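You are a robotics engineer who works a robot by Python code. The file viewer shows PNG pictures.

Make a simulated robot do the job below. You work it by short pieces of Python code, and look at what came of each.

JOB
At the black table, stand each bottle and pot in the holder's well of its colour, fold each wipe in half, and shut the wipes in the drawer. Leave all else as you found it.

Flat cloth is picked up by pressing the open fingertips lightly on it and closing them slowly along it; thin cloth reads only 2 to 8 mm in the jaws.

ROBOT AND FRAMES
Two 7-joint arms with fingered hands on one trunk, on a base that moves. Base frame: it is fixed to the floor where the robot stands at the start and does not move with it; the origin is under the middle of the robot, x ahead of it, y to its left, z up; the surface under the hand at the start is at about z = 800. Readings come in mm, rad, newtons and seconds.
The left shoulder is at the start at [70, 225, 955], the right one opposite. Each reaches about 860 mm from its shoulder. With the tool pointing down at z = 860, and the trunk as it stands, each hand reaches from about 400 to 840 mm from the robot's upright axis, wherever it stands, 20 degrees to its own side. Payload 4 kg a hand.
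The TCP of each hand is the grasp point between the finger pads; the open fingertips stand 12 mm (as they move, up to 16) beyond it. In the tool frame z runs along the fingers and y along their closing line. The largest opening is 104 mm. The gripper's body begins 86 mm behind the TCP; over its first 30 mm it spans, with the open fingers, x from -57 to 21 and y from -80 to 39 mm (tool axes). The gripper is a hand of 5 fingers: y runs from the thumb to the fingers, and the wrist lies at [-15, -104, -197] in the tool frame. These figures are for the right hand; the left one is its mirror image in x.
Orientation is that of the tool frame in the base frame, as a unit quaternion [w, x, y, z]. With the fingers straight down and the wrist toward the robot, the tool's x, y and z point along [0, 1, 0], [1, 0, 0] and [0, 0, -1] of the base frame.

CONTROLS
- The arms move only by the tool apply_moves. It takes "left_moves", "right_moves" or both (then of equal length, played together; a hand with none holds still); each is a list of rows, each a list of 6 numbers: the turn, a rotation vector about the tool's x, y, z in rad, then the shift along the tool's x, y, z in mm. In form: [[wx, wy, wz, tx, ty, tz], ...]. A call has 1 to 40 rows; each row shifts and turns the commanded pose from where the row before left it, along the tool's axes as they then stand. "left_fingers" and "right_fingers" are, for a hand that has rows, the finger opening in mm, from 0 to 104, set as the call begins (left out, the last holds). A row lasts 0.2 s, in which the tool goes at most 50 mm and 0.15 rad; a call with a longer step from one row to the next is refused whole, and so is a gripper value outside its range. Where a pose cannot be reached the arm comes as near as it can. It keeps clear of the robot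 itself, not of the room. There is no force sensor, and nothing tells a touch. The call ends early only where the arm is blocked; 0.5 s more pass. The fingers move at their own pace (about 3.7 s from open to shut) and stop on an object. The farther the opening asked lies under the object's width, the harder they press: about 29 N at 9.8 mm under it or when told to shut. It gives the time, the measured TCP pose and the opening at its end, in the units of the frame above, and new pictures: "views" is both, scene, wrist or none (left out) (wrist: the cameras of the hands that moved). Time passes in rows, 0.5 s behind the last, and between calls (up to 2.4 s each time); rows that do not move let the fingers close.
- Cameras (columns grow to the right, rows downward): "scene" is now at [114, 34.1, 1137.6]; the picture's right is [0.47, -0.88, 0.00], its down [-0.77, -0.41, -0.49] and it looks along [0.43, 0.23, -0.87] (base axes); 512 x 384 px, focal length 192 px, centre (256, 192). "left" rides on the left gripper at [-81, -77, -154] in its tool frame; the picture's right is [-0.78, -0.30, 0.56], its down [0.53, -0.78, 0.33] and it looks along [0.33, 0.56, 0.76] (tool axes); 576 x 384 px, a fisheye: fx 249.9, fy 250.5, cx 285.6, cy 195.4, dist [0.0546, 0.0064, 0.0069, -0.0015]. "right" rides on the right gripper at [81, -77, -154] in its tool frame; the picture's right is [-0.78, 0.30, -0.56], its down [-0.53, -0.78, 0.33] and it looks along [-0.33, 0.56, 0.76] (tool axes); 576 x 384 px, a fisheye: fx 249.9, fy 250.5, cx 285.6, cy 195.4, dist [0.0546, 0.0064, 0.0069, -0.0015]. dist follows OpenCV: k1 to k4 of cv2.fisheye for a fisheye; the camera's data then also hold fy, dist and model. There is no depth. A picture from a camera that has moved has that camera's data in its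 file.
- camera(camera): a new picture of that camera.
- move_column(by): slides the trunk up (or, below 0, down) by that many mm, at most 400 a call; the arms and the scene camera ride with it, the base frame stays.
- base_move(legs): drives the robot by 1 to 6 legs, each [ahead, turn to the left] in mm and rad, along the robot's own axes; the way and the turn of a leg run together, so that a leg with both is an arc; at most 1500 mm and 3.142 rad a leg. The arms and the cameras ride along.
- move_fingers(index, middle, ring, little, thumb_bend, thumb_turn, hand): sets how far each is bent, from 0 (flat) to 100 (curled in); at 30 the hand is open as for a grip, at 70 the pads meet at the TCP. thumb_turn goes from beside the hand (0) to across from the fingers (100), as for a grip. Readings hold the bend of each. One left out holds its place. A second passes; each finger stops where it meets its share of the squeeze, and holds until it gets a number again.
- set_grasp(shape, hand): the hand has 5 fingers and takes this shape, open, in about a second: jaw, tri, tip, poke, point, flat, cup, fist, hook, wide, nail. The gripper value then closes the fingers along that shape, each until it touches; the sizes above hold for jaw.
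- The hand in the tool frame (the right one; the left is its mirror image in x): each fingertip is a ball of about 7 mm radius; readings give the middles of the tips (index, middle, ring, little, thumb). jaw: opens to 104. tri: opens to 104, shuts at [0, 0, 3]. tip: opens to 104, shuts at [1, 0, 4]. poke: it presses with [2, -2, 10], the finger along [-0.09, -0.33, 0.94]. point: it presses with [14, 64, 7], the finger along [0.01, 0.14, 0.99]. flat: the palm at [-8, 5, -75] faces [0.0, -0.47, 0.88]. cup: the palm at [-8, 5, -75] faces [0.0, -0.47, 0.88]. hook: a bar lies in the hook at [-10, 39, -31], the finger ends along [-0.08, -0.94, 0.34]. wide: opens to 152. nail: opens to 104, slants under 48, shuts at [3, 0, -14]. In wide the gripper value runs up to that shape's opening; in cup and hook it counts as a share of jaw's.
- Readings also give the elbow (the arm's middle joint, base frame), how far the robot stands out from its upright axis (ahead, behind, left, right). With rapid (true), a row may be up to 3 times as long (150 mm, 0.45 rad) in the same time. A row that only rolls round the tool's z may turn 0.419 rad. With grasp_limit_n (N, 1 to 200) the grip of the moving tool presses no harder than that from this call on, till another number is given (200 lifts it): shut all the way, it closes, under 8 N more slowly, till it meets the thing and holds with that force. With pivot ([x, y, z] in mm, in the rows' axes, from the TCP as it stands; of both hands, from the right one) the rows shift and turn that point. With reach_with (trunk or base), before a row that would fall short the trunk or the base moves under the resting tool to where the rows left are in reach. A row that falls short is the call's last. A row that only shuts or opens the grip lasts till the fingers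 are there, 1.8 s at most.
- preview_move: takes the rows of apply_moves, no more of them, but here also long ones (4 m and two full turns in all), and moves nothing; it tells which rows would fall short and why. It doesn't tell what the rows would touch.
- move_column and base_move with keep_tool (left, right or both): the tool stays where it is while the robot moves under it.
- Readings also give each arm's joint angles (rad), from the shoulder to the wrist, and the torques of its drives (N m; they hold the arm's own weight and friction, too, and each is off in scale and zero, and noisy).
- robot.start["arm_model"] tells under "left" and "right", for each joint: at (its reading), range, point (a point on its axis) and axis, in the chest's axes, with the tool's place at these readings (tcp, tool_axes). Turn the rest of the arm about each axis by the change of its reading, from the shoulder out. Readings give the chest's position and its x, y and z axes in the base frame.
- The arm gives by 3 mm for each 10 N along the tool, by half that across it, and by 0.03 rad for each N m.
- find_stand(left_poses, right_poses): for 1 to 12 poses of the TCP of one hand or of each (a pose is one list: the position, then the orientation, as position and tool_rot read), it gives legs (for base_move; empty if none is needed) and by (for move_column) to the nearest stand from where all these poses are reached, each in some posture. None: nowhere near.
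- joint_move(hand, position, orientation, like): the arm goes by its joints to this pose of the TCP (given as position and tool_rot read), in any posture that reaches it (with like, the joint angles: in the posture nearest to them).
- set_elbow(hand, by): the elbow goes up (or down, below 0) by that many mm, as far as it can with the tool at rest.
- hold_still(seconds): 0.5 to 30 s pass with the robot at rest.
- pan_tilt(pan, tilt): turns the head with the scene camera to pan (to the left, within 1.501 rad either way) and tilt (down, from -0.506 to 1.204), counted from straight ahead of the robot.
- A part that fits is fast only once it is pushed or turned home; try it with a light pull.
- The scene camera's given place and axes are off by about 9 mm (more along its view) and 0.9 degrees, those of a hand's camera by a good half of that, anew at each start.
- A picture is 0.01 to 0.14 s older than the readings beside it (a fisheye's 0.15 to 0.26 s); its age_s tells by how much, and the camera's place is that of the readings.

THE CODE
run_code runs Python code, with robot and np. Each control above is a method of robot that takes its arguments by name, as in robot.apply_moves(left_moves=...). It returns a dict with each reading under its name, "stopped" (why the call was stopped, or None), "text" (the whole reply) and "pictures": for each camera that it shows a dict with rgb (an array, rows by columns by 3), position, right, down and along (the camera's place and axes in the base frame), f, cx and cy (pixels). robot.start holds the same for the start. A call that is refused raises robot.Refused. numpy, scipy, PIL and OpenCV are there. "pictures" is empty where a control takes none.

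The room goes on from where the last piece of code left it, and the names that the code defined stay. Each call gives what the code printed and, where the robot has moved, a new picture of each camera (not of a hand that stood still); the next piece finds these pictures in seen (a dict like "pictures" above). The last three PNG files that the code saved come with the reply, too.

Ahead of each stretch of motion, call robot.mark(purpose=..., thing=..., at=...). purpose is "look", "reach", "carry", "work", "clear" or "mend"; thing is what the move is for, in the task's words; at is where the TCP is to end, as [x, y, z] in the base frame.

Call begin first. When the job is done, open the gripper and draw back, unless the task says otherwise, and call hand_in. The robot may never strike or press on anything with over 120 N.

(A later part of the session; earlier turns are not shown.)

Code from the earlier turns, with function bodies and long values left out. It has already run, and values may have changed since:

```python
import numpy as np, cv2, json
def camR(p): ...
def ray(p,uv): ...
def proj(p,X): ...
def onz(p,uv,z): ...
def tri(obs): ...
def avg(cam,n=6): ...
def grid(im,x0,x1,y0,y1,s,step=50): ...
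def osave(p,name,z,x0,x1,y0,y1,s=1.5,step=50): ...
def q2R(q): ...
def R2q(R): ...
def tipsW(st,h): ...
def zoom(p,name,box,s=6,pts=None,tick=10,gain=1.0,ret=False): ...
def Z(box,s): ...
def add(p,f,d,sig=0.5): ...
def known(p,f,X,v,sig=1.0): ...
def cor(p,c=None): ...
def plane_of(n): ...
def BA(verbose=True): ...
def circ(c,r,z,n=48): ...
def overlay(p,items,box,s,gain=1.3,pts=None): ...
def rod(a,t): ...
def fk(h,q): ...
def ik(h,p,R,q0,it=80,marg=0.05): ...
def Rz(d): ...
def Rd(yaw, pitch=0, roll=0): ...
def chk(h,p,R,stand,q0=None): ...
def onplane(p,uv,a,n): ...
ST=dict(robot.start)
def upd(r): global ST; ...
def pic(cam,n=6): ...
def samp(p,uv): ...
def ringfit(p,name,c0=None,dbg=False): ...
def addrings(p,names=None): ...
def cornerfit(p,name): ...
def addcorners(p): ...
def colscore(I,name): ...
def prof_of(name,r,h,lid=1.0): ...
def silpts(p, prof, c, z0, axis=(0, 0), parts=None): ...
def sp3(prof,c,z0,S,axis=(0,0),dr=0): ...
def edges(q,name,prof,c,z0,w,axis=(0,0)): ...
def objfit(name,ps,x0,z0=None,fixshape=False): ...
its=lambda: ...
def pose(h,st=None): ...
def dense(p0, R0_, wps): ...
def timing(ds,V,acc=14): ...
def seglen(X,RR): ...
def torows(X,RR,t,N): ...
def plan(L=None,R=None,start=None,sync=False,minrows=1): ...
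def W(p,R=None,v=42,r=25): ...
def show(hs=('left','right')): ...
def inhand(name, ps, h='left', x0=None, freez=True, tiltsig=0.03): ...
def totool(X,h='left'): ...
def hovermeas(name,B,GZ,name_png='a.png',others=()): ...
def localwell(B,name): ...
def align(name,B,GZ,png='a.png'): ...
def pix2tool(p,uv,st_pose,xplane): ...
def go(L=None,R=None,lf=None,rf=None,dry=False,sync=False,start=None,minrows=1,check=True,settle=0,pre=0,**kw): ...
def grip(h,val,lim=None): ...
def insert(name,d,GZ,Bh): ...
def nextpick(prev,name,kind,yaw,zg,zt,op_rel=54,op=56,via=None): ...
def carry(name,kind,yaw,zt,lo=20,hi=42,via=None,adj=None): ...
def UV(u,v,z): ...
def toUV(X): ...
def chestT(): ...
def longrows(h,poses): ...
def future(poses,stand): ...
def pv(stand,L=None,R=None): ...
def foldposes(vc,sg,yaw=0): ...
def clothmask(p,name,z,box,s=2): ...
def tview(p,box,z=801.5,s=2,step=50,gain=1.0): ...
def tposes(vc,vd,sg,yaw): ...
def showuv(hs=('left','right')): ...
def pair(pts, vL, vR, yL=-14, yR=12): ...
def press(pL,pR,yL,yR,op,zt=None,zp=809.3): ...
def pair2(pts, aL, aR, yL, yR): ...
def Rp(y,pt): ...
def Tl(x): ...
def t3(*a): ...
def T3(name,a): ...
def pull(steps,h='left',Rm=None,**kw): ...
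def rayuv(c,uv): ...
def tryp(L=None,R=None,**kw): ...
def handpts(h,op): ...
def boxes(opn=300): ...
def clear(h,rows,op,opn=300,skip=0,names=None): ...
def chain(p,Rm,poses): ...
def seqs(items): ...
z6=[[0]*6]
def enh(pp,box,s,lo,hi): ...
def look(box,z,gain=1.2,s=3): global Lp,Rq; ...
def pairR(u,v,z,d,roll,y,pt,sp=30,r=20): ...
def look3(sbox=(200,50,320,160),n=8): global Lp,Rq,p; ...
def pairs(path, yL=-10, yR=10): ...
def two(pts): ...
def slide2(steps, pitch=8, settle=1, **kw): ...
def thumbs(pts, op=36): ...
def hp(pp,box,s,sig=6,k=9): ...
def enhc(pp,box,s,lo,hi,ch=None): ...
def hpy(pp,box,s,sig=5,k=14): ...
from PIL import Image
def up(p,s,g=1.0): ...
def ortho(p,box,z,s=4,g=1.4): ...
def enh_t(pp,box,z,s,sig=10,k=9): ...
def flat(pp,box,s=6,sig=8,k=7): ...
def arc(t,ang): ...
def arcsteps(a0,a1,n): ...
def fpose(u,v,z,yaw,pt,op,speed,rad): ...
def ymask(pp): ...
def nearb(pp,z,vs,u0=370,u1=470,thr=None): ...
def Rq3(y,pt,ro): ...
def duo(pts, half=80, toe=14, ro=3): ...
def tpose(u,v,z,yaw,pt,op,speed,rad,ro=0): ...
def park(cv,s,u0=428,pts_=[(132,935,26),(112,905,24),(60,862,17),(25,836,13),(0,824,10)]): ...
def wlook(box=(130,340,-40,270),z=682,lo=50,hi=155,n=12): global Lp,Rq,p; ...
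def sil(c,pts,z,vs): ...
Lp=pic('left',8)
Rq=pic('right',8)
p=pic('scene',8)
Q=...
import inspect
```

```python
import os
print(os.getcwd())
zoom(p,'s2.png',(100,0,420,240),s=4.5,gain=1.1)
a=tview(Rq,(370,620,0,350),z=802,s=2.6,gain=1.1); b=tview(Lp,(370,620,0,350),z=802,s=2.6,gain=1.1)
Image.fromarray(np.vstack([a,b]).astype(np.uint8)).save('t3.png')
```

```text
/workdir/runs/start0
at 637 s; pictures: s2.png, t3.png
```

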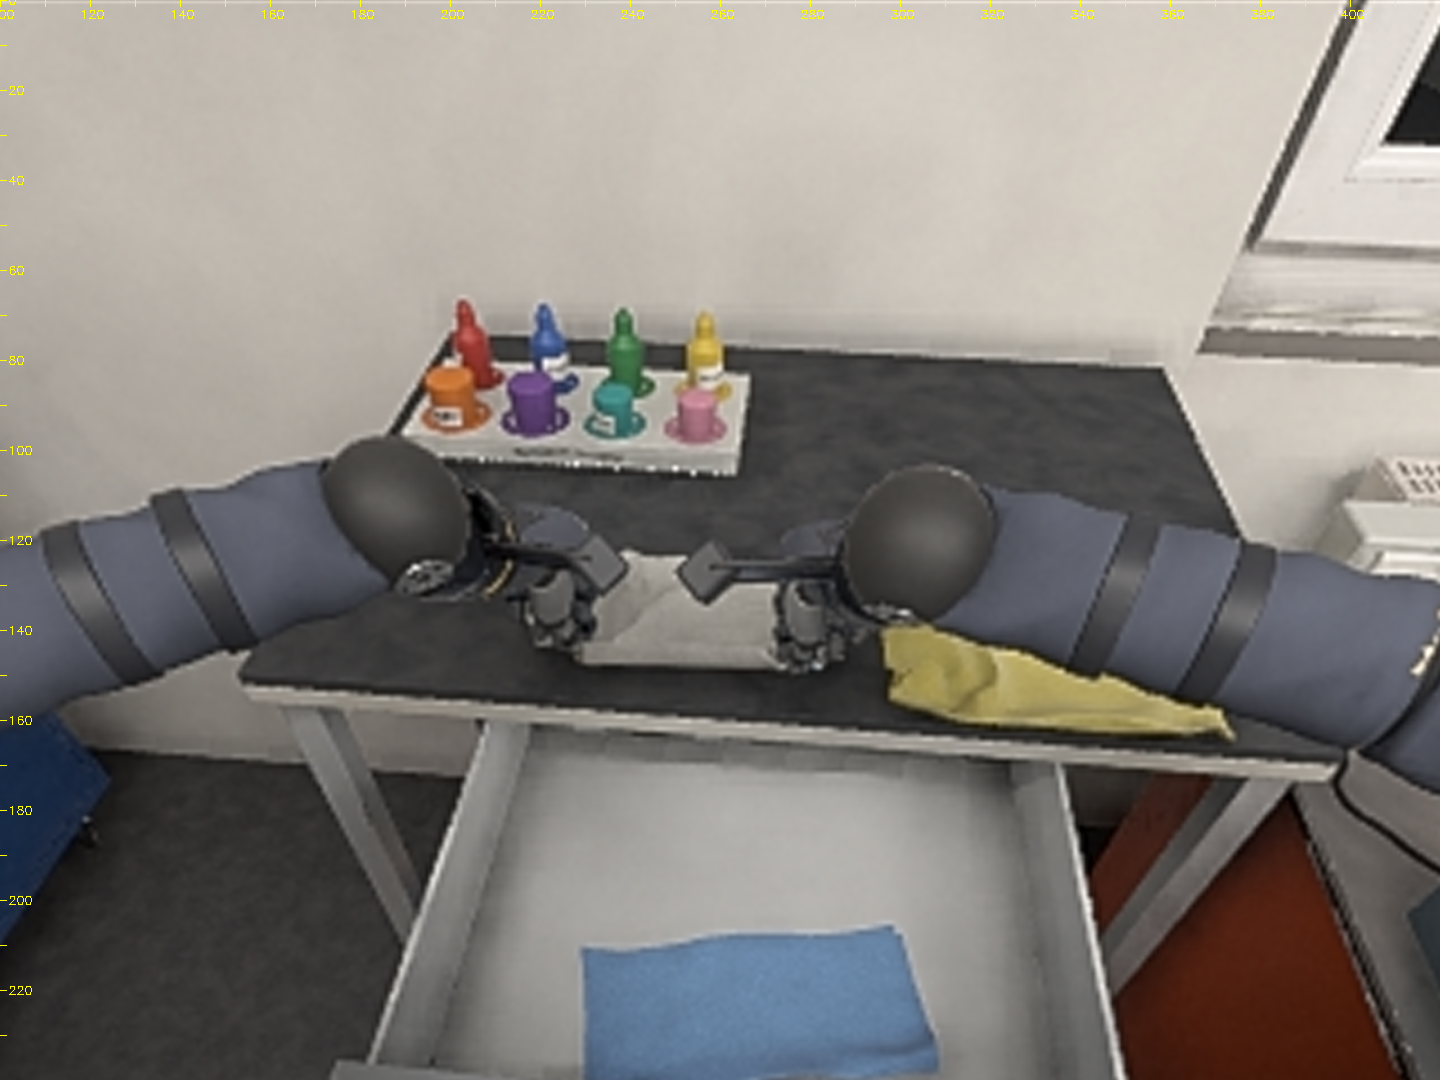

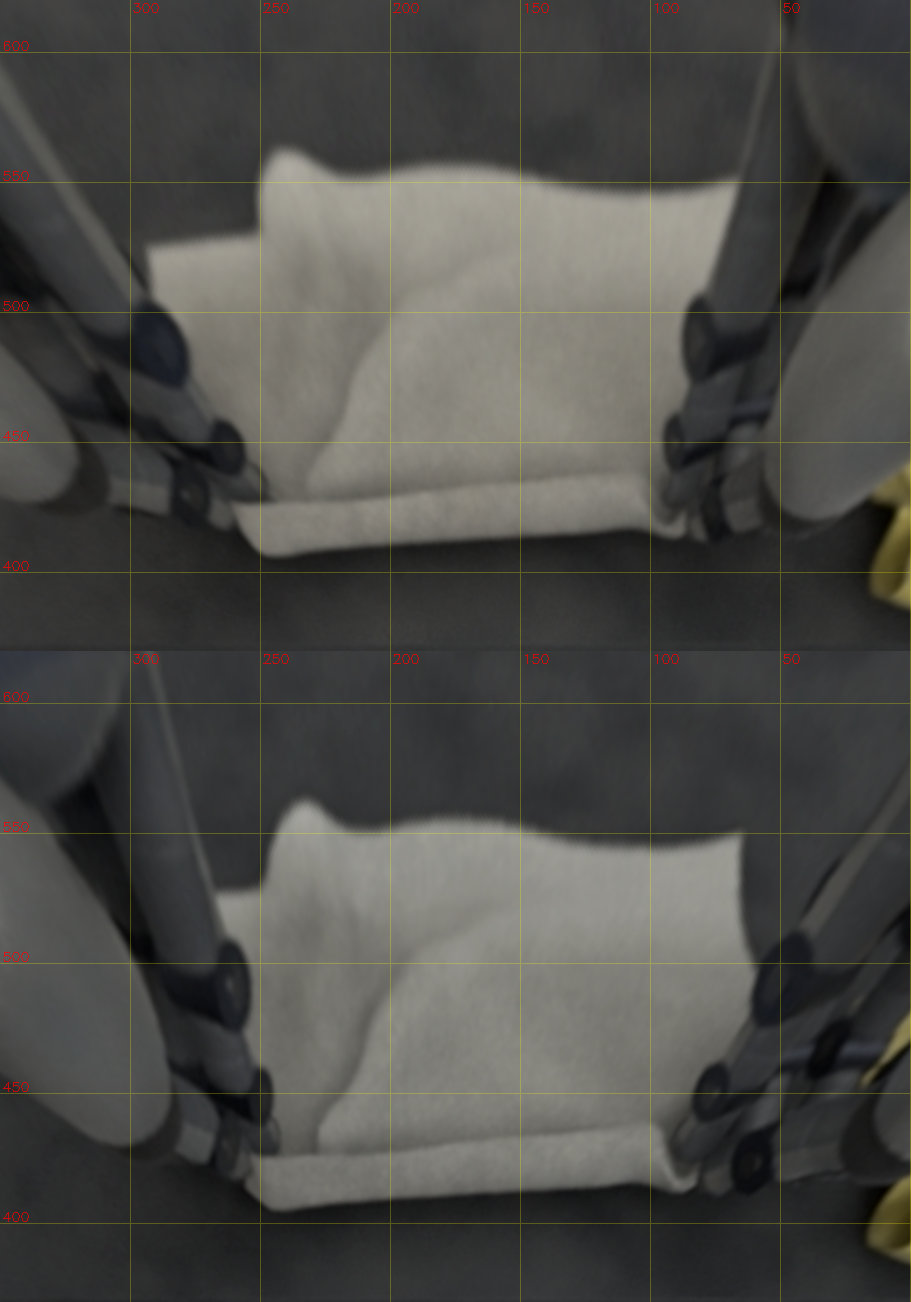

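```python
robot.mark(purpose='clear',thing='white wipe',at=UV(425,170,868).tolist())
P=duo([(417,170,826,0,8,10,5),(425,170,868,0,4,25,5)],half=92,toe=11,ro=1)
r=go(**P,sync=True,lf=34,rf=34,pre=4); showuv()
look((370,620,0,350),802,gain=1.1,s=2.6)
```

```text
left [387.2 315.6 868.7] yaw/pitch/roll [-3.1  4.3 -0.4] open 34.7 elbow [36.0, 540.0, 1020.0] q [1.42, 0.75, -1.35, 1.67, 0.98, -1.16, 0.79]
right [411.7 133.  868. ] yaw/pitch/roll [18.1  4.   0.6] open 34.6 elbow [193.0, -209.0, 1040.0] q [1.52, 0.38, -1.49, 1.52, -2.22, 1.22, -2.1]
t 640.0 base [-229.5, 71.3, 0.132] chest z 1053.9
left uv [425.1 262.4 868.7] ypr [-10.6   4.3  -0.4] open 34.7 tips z [865.9 866.6 869.7 882.8 863.6] tq [17.24, 0.02, 8.08, 0.7, -0.7, 0.76, 0.04]
right uv [425.5  78.1 868. ] ypr [10.6  4.   0.6] open 34.6 tips z [865.3 866.  868.9 880.8 863.5] tq [18.25, 0.01, 6.25, 0.9, -0.68, -0.53, 0.15]
at 640 s; pictures: scene, right, left, t.png, lr.png
```

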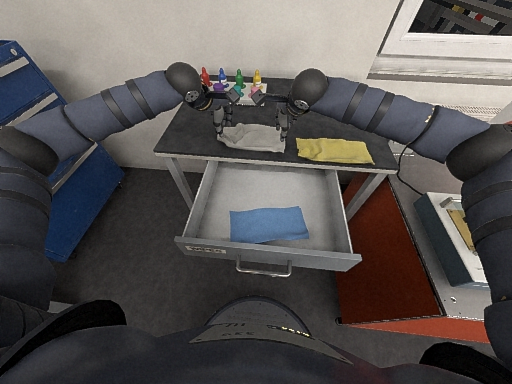

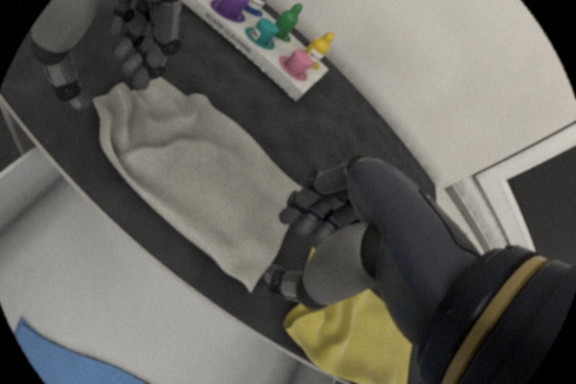

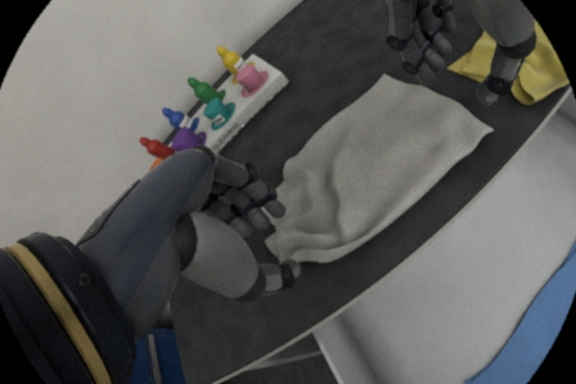

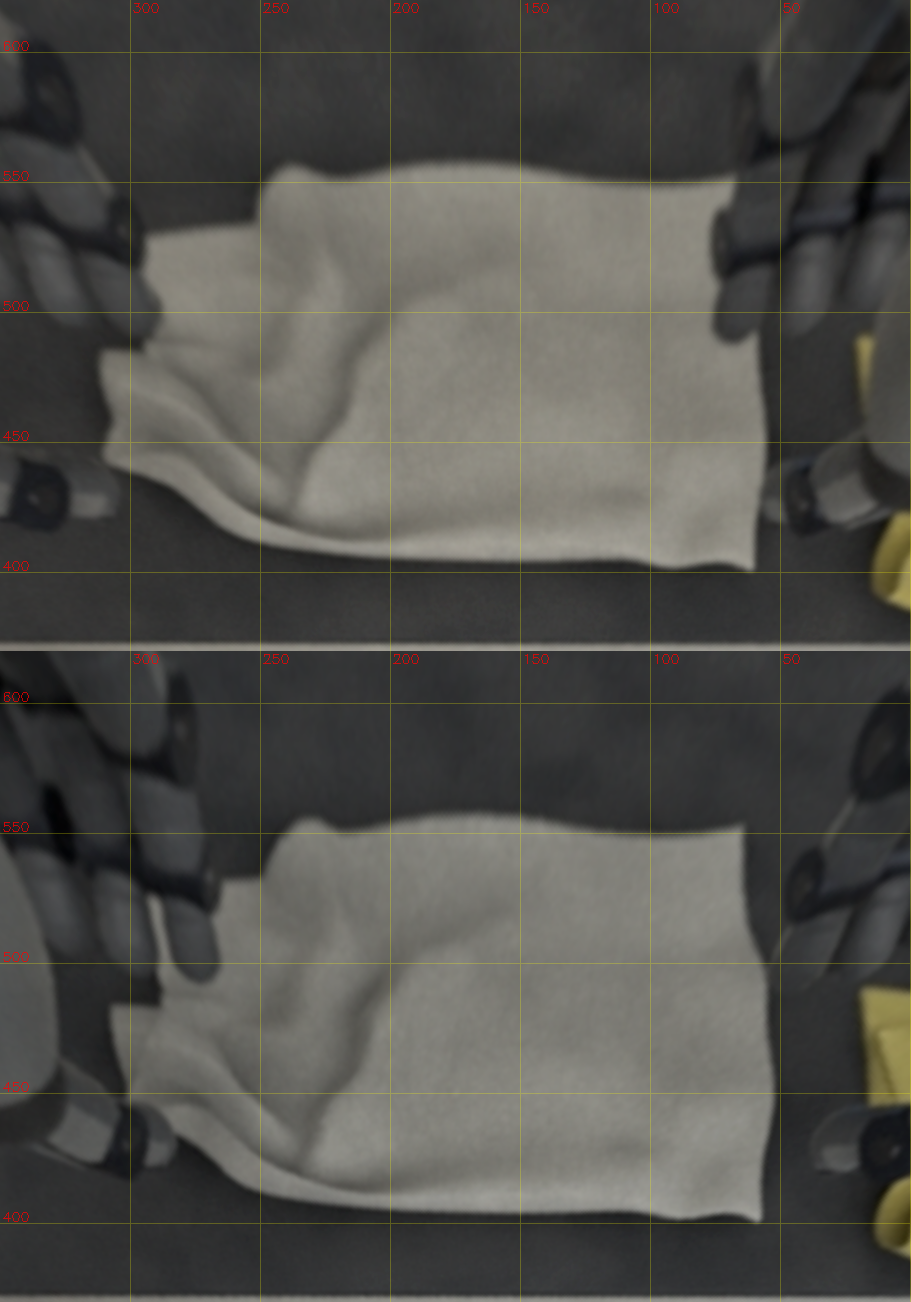

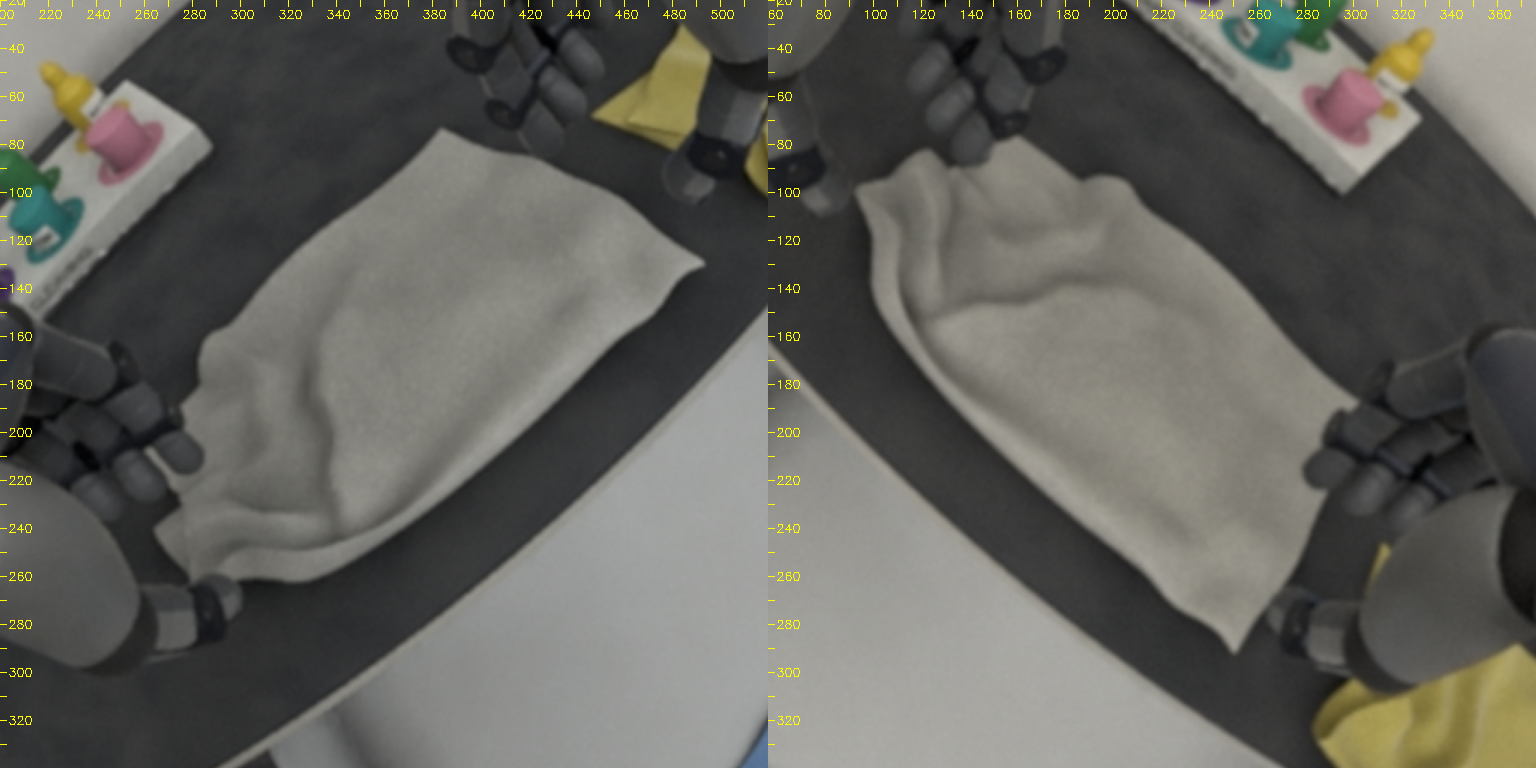

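```python
Lp=pic('left',14); Rq=pic('right',14); p=pic('scene',10)
Image.fromarray(np.hstack([enhc(Lp,(240,140,380,280),6,70,165),enhc(Rq,(80,60,220,200),6,70,165)])).save('lr2.png')
Image.fromarray(enhc(p,(205,110,305,165),14,90,200)).save('s.png')
```

```text
at 640 s; pictures: lr2.png, s.png
```

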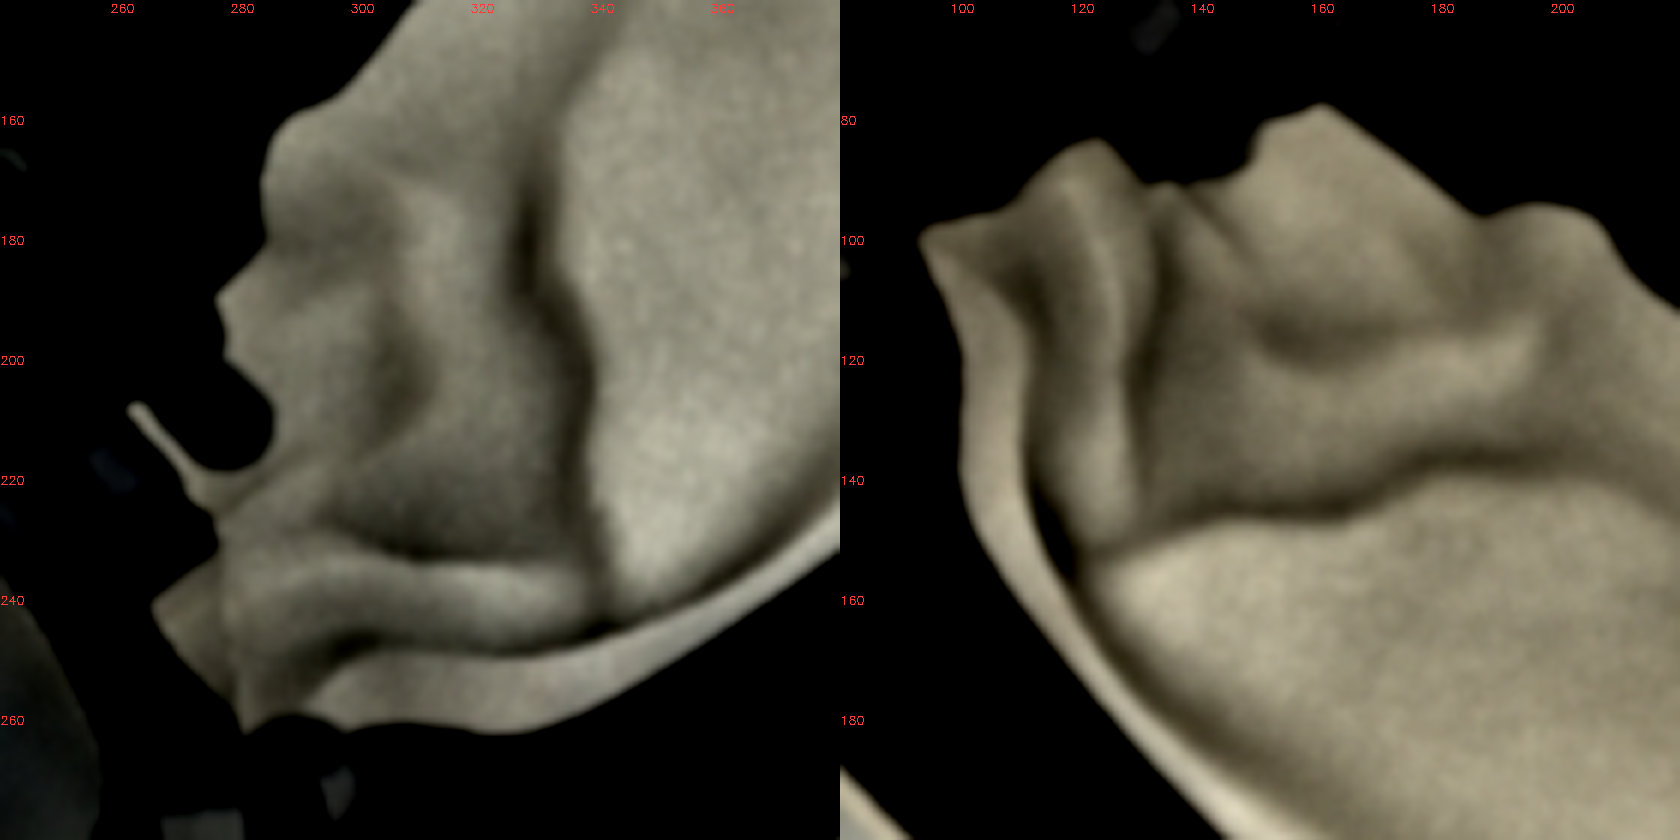

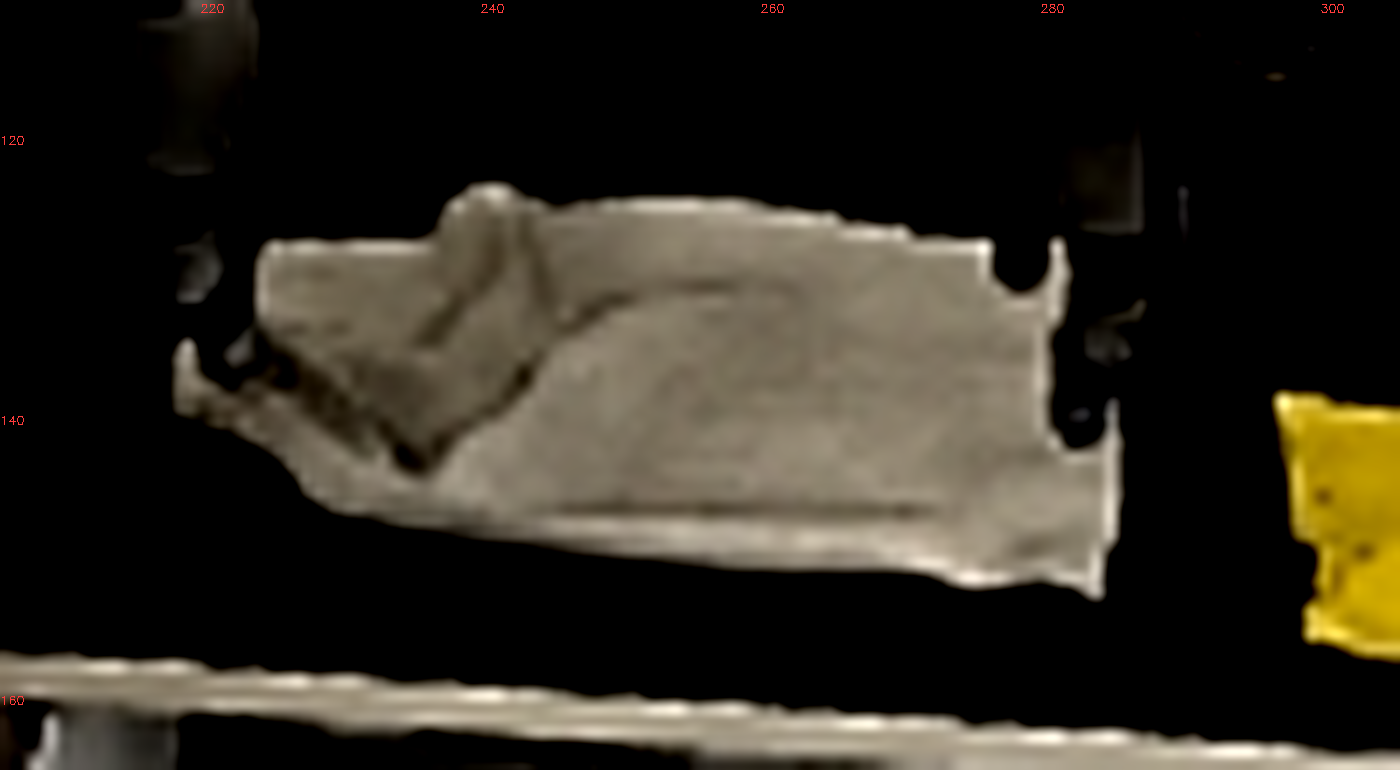

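```python
cL,cR,cS=cor(Lp),cor(Rq),cor(p)
T3('lip tip',[(cL,(280.5,262.3)),(cR,(92.7,100))])
T3('lower corner?',[(cL,(265,241)),(cR,(121,83.5))])
T3('ridge end?',[(cL,(277,238)),(cR,(116,88))])
T3('flute',[(cL,(288,160)),(cR,(199,94))])
T3('notch',[(cL,(284,180)),(cR,(186,96))])
print('top corner',toUV(onz(cR,np.array([160,77.3]),801)), toUV(onz(cL,np.array([261.5,207.]),801)))
print('lower corner',toUV(onz(cL,np.array([265,241.]),801)),toUV(onz(cR,np.array([122,83.]),801)))
T3('right crest tip',[(cL,(493,129.5)),(cR,(250.5,291))])
print('top right corner',toUV(onz(cL,np.array([383.5,73.5]),801)))
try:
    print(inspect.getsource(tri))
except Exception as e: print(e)
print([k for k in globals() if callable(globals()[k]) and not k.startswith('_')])
```

```text
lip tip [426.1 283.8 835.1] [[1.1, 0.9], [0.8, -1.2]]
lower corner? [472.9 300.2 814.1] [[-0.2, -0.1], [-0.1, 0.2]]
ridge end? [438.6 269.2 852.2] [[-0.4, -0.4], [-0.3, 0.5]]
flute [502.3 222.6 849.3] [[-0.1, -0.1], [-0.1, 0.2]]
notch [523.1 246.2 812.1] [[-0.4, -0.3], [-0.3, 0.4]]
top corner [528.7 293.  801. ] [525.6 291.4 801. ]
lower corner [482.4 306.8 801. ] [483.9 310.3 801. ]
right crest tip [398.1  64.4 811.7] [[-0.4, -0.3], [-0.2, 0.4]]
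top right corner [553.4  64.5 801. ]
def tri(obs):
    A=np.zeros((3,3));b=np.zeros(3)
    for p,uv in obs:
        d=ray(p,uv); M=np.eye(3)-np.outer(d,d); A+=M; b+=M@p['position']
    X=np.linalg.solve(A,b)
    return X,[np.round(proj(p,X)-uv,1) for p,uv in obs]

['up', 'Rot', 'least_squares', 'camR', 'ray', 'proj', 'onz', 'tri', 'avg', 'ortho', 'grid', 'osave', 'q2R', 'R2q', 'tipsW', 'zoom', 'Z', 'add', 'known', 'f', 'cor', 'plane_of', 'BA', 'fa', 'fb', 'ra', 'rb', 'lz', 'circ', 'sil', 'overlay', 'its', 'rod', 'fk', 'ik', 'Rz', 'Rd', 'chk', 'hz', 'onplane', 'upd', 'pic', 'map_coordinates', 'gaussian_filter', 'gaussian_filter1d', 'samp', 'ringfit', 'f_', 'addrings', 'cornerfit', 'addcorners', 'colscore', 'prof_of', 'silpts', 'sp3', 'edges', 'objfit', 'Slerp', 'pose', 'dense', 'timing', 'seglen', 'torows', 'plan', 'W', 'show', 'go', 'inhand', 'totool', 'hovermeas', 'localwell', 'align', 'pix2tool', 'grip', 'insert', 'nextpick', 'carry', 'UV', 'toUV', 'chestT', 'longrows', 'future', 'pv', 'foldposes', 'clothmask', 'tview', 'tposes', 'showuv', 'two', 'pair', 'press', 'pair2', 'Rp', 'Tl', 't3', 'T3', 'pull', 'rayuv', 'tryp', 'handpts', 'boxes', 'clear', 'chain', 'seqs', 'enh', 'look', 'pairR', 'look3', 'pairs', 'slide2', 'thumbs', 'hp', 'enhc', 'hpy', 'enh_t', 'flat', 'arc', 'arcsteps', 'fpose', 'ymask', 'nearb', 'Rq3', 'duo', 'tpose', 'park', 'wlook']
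at 640 s; pictures: none, as the robot has not moved
```

```python
def route(items,half=102,toe=10):
    L=[(UV(u,v+half,z),Rp(-toe,pt)) for u,v,z,pt in items]; R=[(UV(u,v-half,z),Rp(toe,pt)) for u,v,z,pt in items]
    a={'left_moves':chain(*pose('left'),L),'right_moves':chain(*pose('right'),R)}
    return robot.preview_move(**a)['text'].split('\nleft fingertips')[0][:500]
for ptH in (0,10,20,30):
    print(ptH,route([(510,178,812,0),(490,172,880,ptH/2),(430,140,990,ptH),(345,102,1000,ptH),(335,100,885,ptH/2),(190,100,775,6),(250,100,745,4),(285,100,690,2)]))
```

```text
0 every row is in reach
10 every row is in reach
20 every row is in reach
30 every row is in reach
at 640 s; pictures: scene
```

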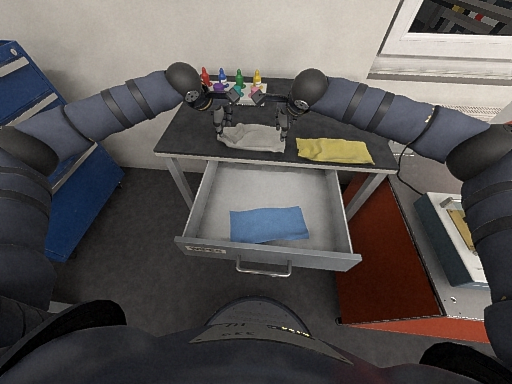

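```python
robot.mark(purpose='reach',thing='white wipe',at=UV(501,271,809.5).tolist())
P=dict(L=[W(UV(500,271,842),Rp(-10,1),v=34,r=22),W(UV(501,271,821),Rp(-10,0),v=18,r=0),W(UV(501,271,809.6),Rp(-10,0),v=6,r=0)],
       R=[W(UV(524,86,842),Rp(10,1),v=34,r=22),W(UV(525.5,86,821),Rp(10,0),v=18,r=0),W(UV(525.5,86,809.6),Rp(10,0),v=6,r=0)])
print(tryp(**P,sync=True))
r=go(**P,sync=True,lf=26,rf=26,settle=1); showuv()
for h in ('left','right'): print(h,np.array([toUV(x) for x in tipsW(ST,h)]).round(1).tolist())
look((370,620,0,350),802,gain=1.1,s=2.6)
```

```text
(8, 'every row is in reach')
left [461.  333.4 813. ] yaw/pitch/roll [-2.8 -0.2 -0. ] open 27.7 elbow [78.0, 487.0, 1003.0] q [1.38, 0.54, -1.38, 1.19, 1.07, -1.03, 0.54]
right [509.1 154.1 812.8] yaw/pitch/roll [17.5  0.6 -0. ] open 27.4 elbow [196.0, -113.0, 1019.0] q [1.46, 0.09, -1.49, 0.82, -2.08, 1.0, -2.47]
t 642.3 base [-229.5, 71.3, 0.132] chest z 1054.1
left uv [500.6 270.4 813. ] ypr [-10.3  -0.2  -0. ] open 27.7 tips z [807.9 809.5 811.6 824.4 809.7] tq [16.31, 0.06, 5.33, 0.71, -0.15, 0.19, -0.01]
right uv [524.9  86.3 812.8] ypr [10.   0.6 -0. ] open 27.4 tips z [808.9 808.5 812.7 825.2 809. ] tq [18.3, -0.94, 3.44, 1.44, -0.07, -0.32, 0.14]
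left [[519.9, 261.1, 807.9], [522.6, 277.9, 809.5], [525.3, 294.6, 811.6], [530.7, 308.3, 824.4], [479.7, 274.8, 809.7]]
right [[543.1, 95.2, 808.9], [546.5, 78.5, 808.5], [550.2, 63.5, 812.7], [554.3, 48.1, 825.2], [504.6, 81.8, 809.0]]
at 642 s; pictures: scene, right, left, t.png, lr.png
```

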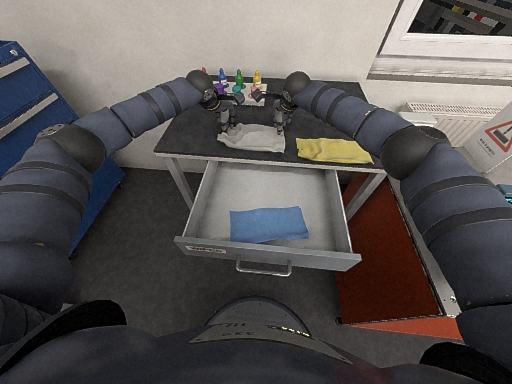

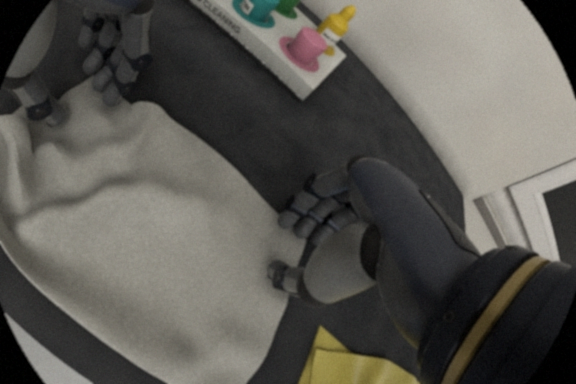

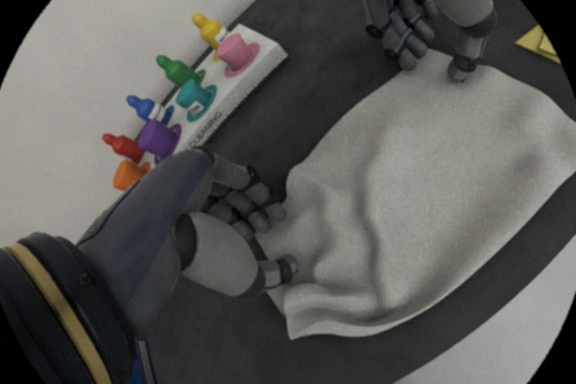

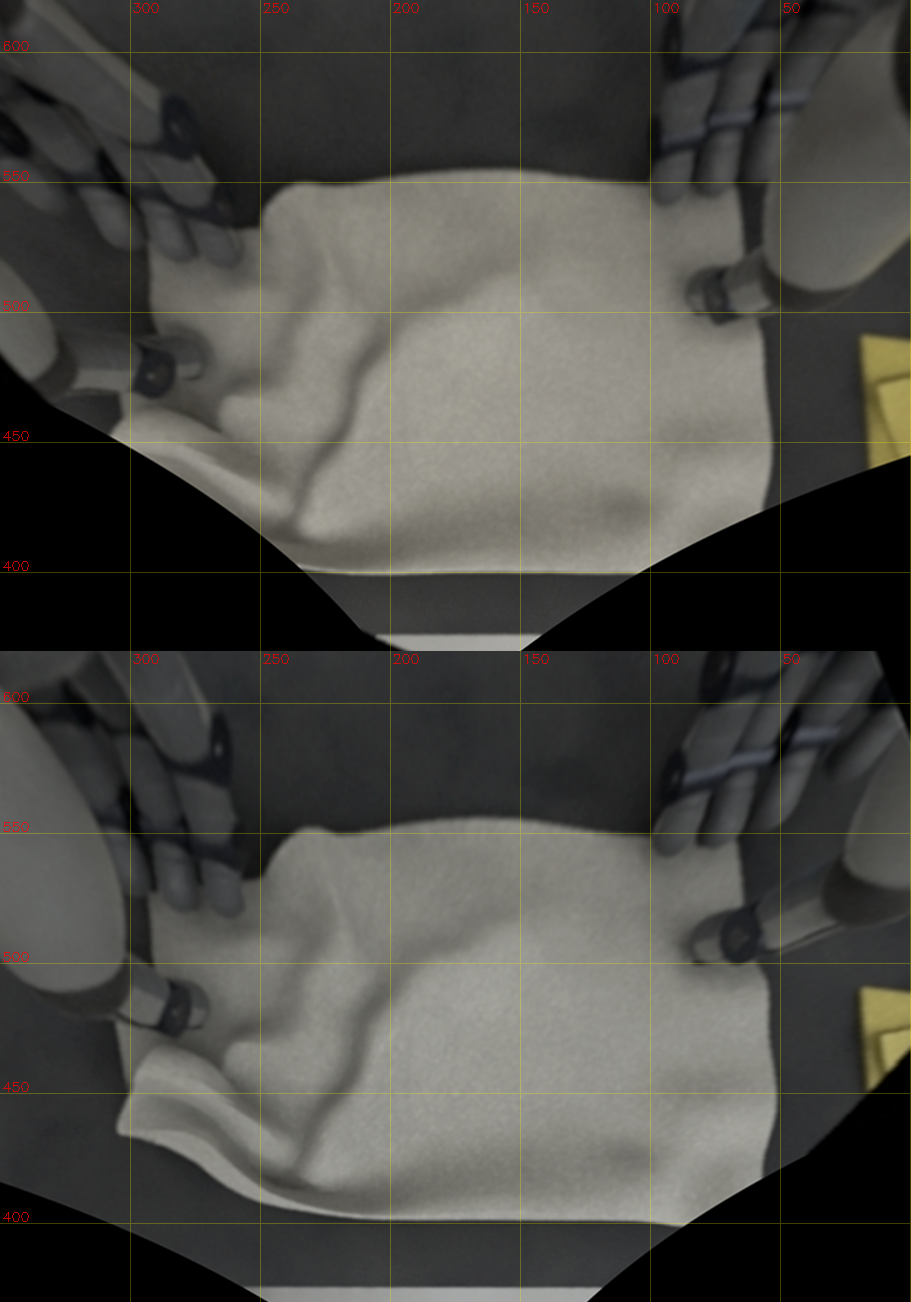

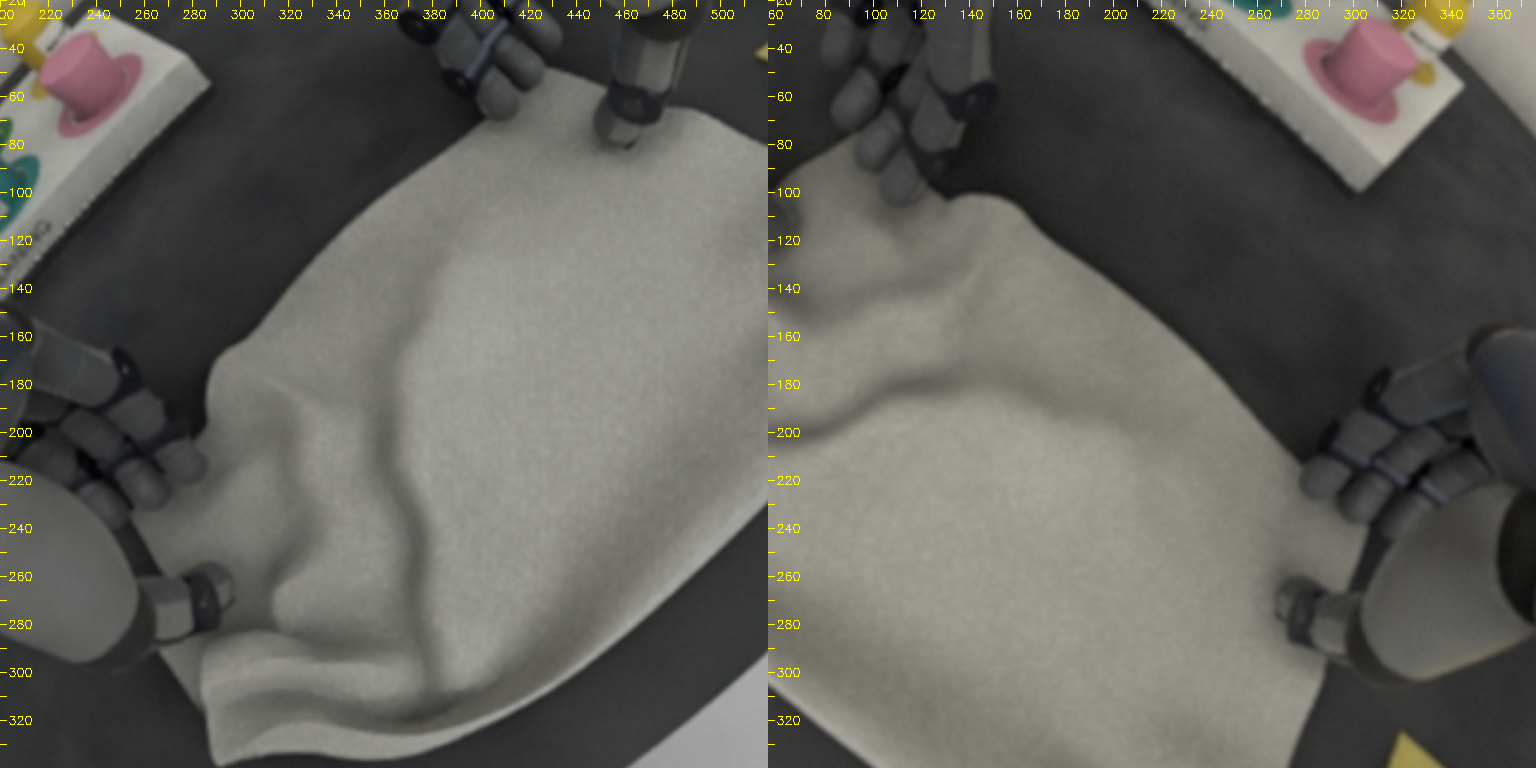

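```python
robot.mark(purpose='work',thing='white wipe',at=UV(489,273,812).tolist())
rows=[[0,0,0,0,-2.4,0]]*5+[[0.]*6]*4
r=upd(robot.apply_moves(left_moves=rows,right_moves=rows,left_fingers=0,right_fingers=0,grasp_limit_n=20)); print(r['stopped']); showuv()
print(ST['left_fingertips'],ST['right_fingertips'])
look((370,620,0,350),802,gain=1.1,s=2.6)
```

```text
None
left uv [489.5 272.  812.8] ypr [-10.3   0.   -0.2] open 0.0 tips z [810.1 808.8 812.5 824.3 811.4] tq [15.65, 1.07, 5.35, 0.47, -0.23, -0.15, -0.01]
right uv [513.1  85.4 812.8] ypr [10.3  0.4 -0.1] open 0.0 tips z [807.6 809.2 812.7 825.3 809.6] tq [18.09, 0.95, 3.23, 0.28, -0.43, 0.19, -0.01]
[[-5.9, 10.3, 2.7], [13.2, -0.1, 4.0], [27.5, 2.3, 0.2], [43.7, 4.4, -11.6], [-1.1, -0.9, 1.4]] [[0.8, 8.5, 5.3], [-10.1, 0.0, 3.6], [-26.6, 0.1, 0.2], [-43.2, 2.3, -12.4], [-1.0, -0.9, 3.2]]
at 645 s; pictures: scene, right, left, t.png, lr.png
```

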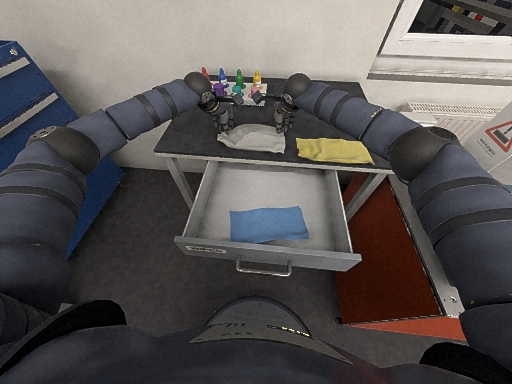

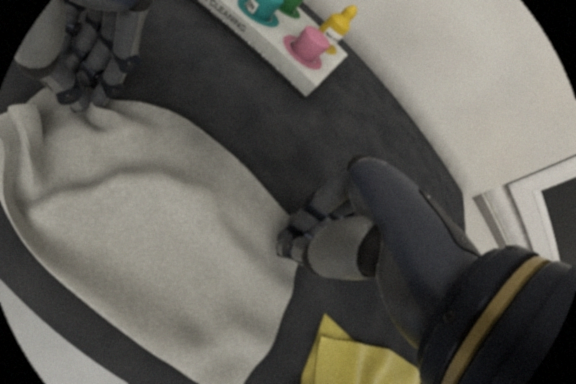

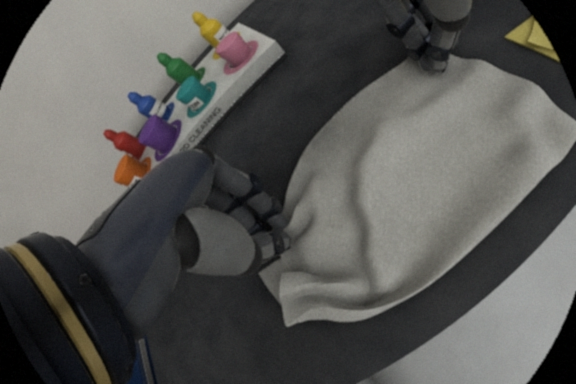

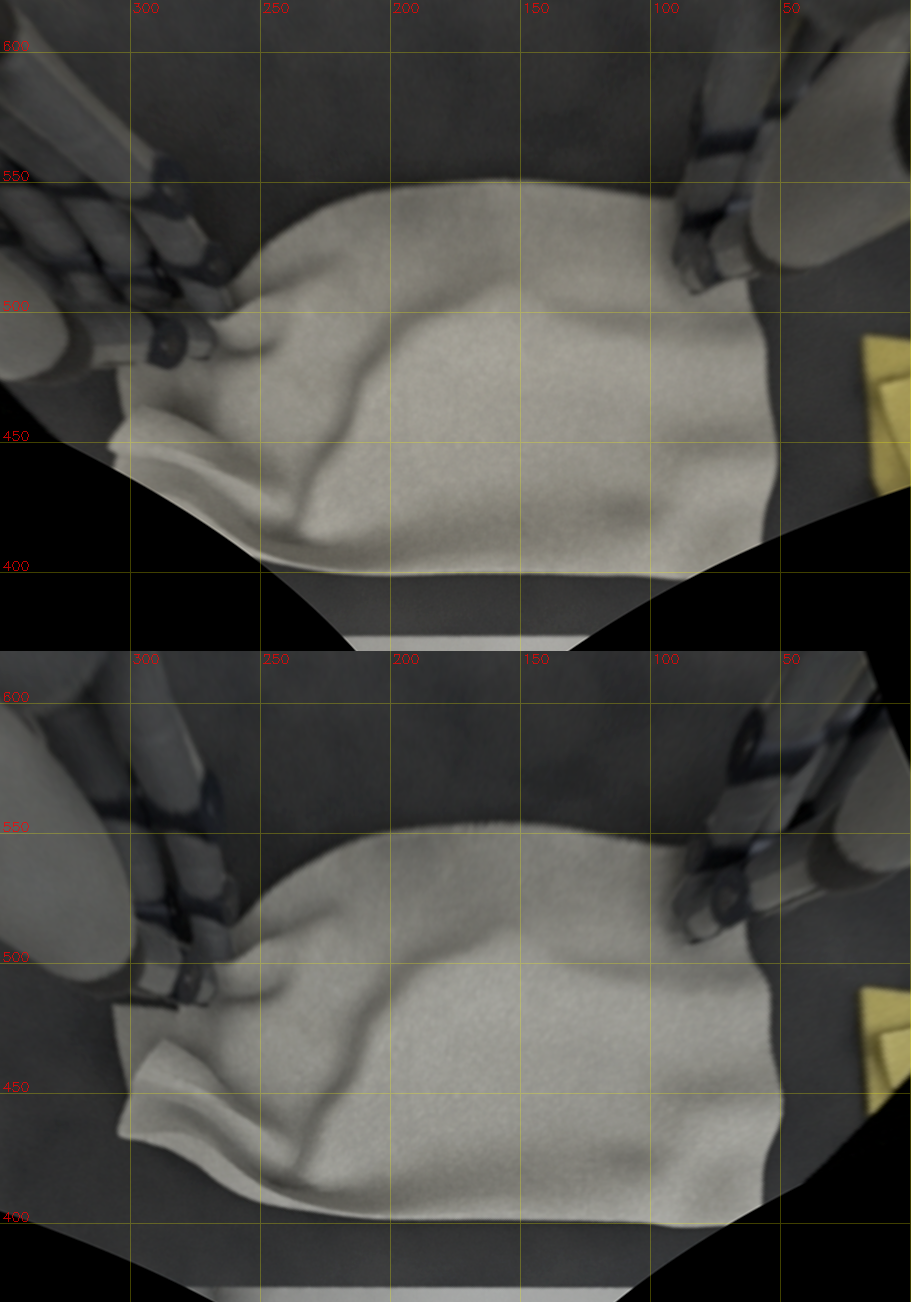

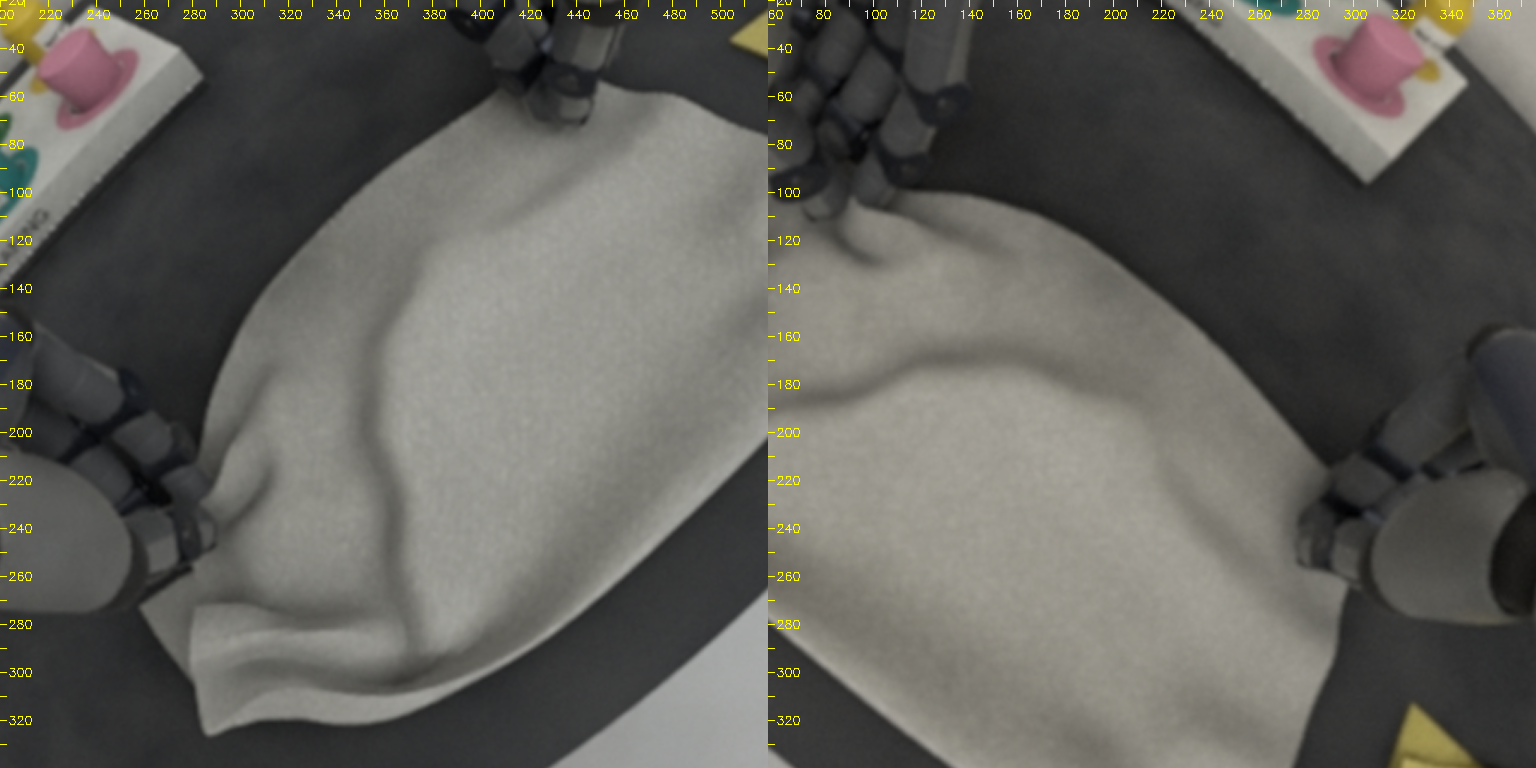

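```python
Lp=pic('left',12); Rq=pic('right',12)
a=np.hstack([enhc(Lp,(385,20,485,100),8,20,160),enhc(Rq,(55,55,155,135),8,20,160)])
b=np.hstack([enhc(Rq,(250,195,350,275),8,20,160),enhc(Lp,(225,195,325,275),8,20,160)])
Image.fromarray(np.vstack([a,b])).save('lr2.png')
```

```text
at 645 s; pictures: lr2.png
```

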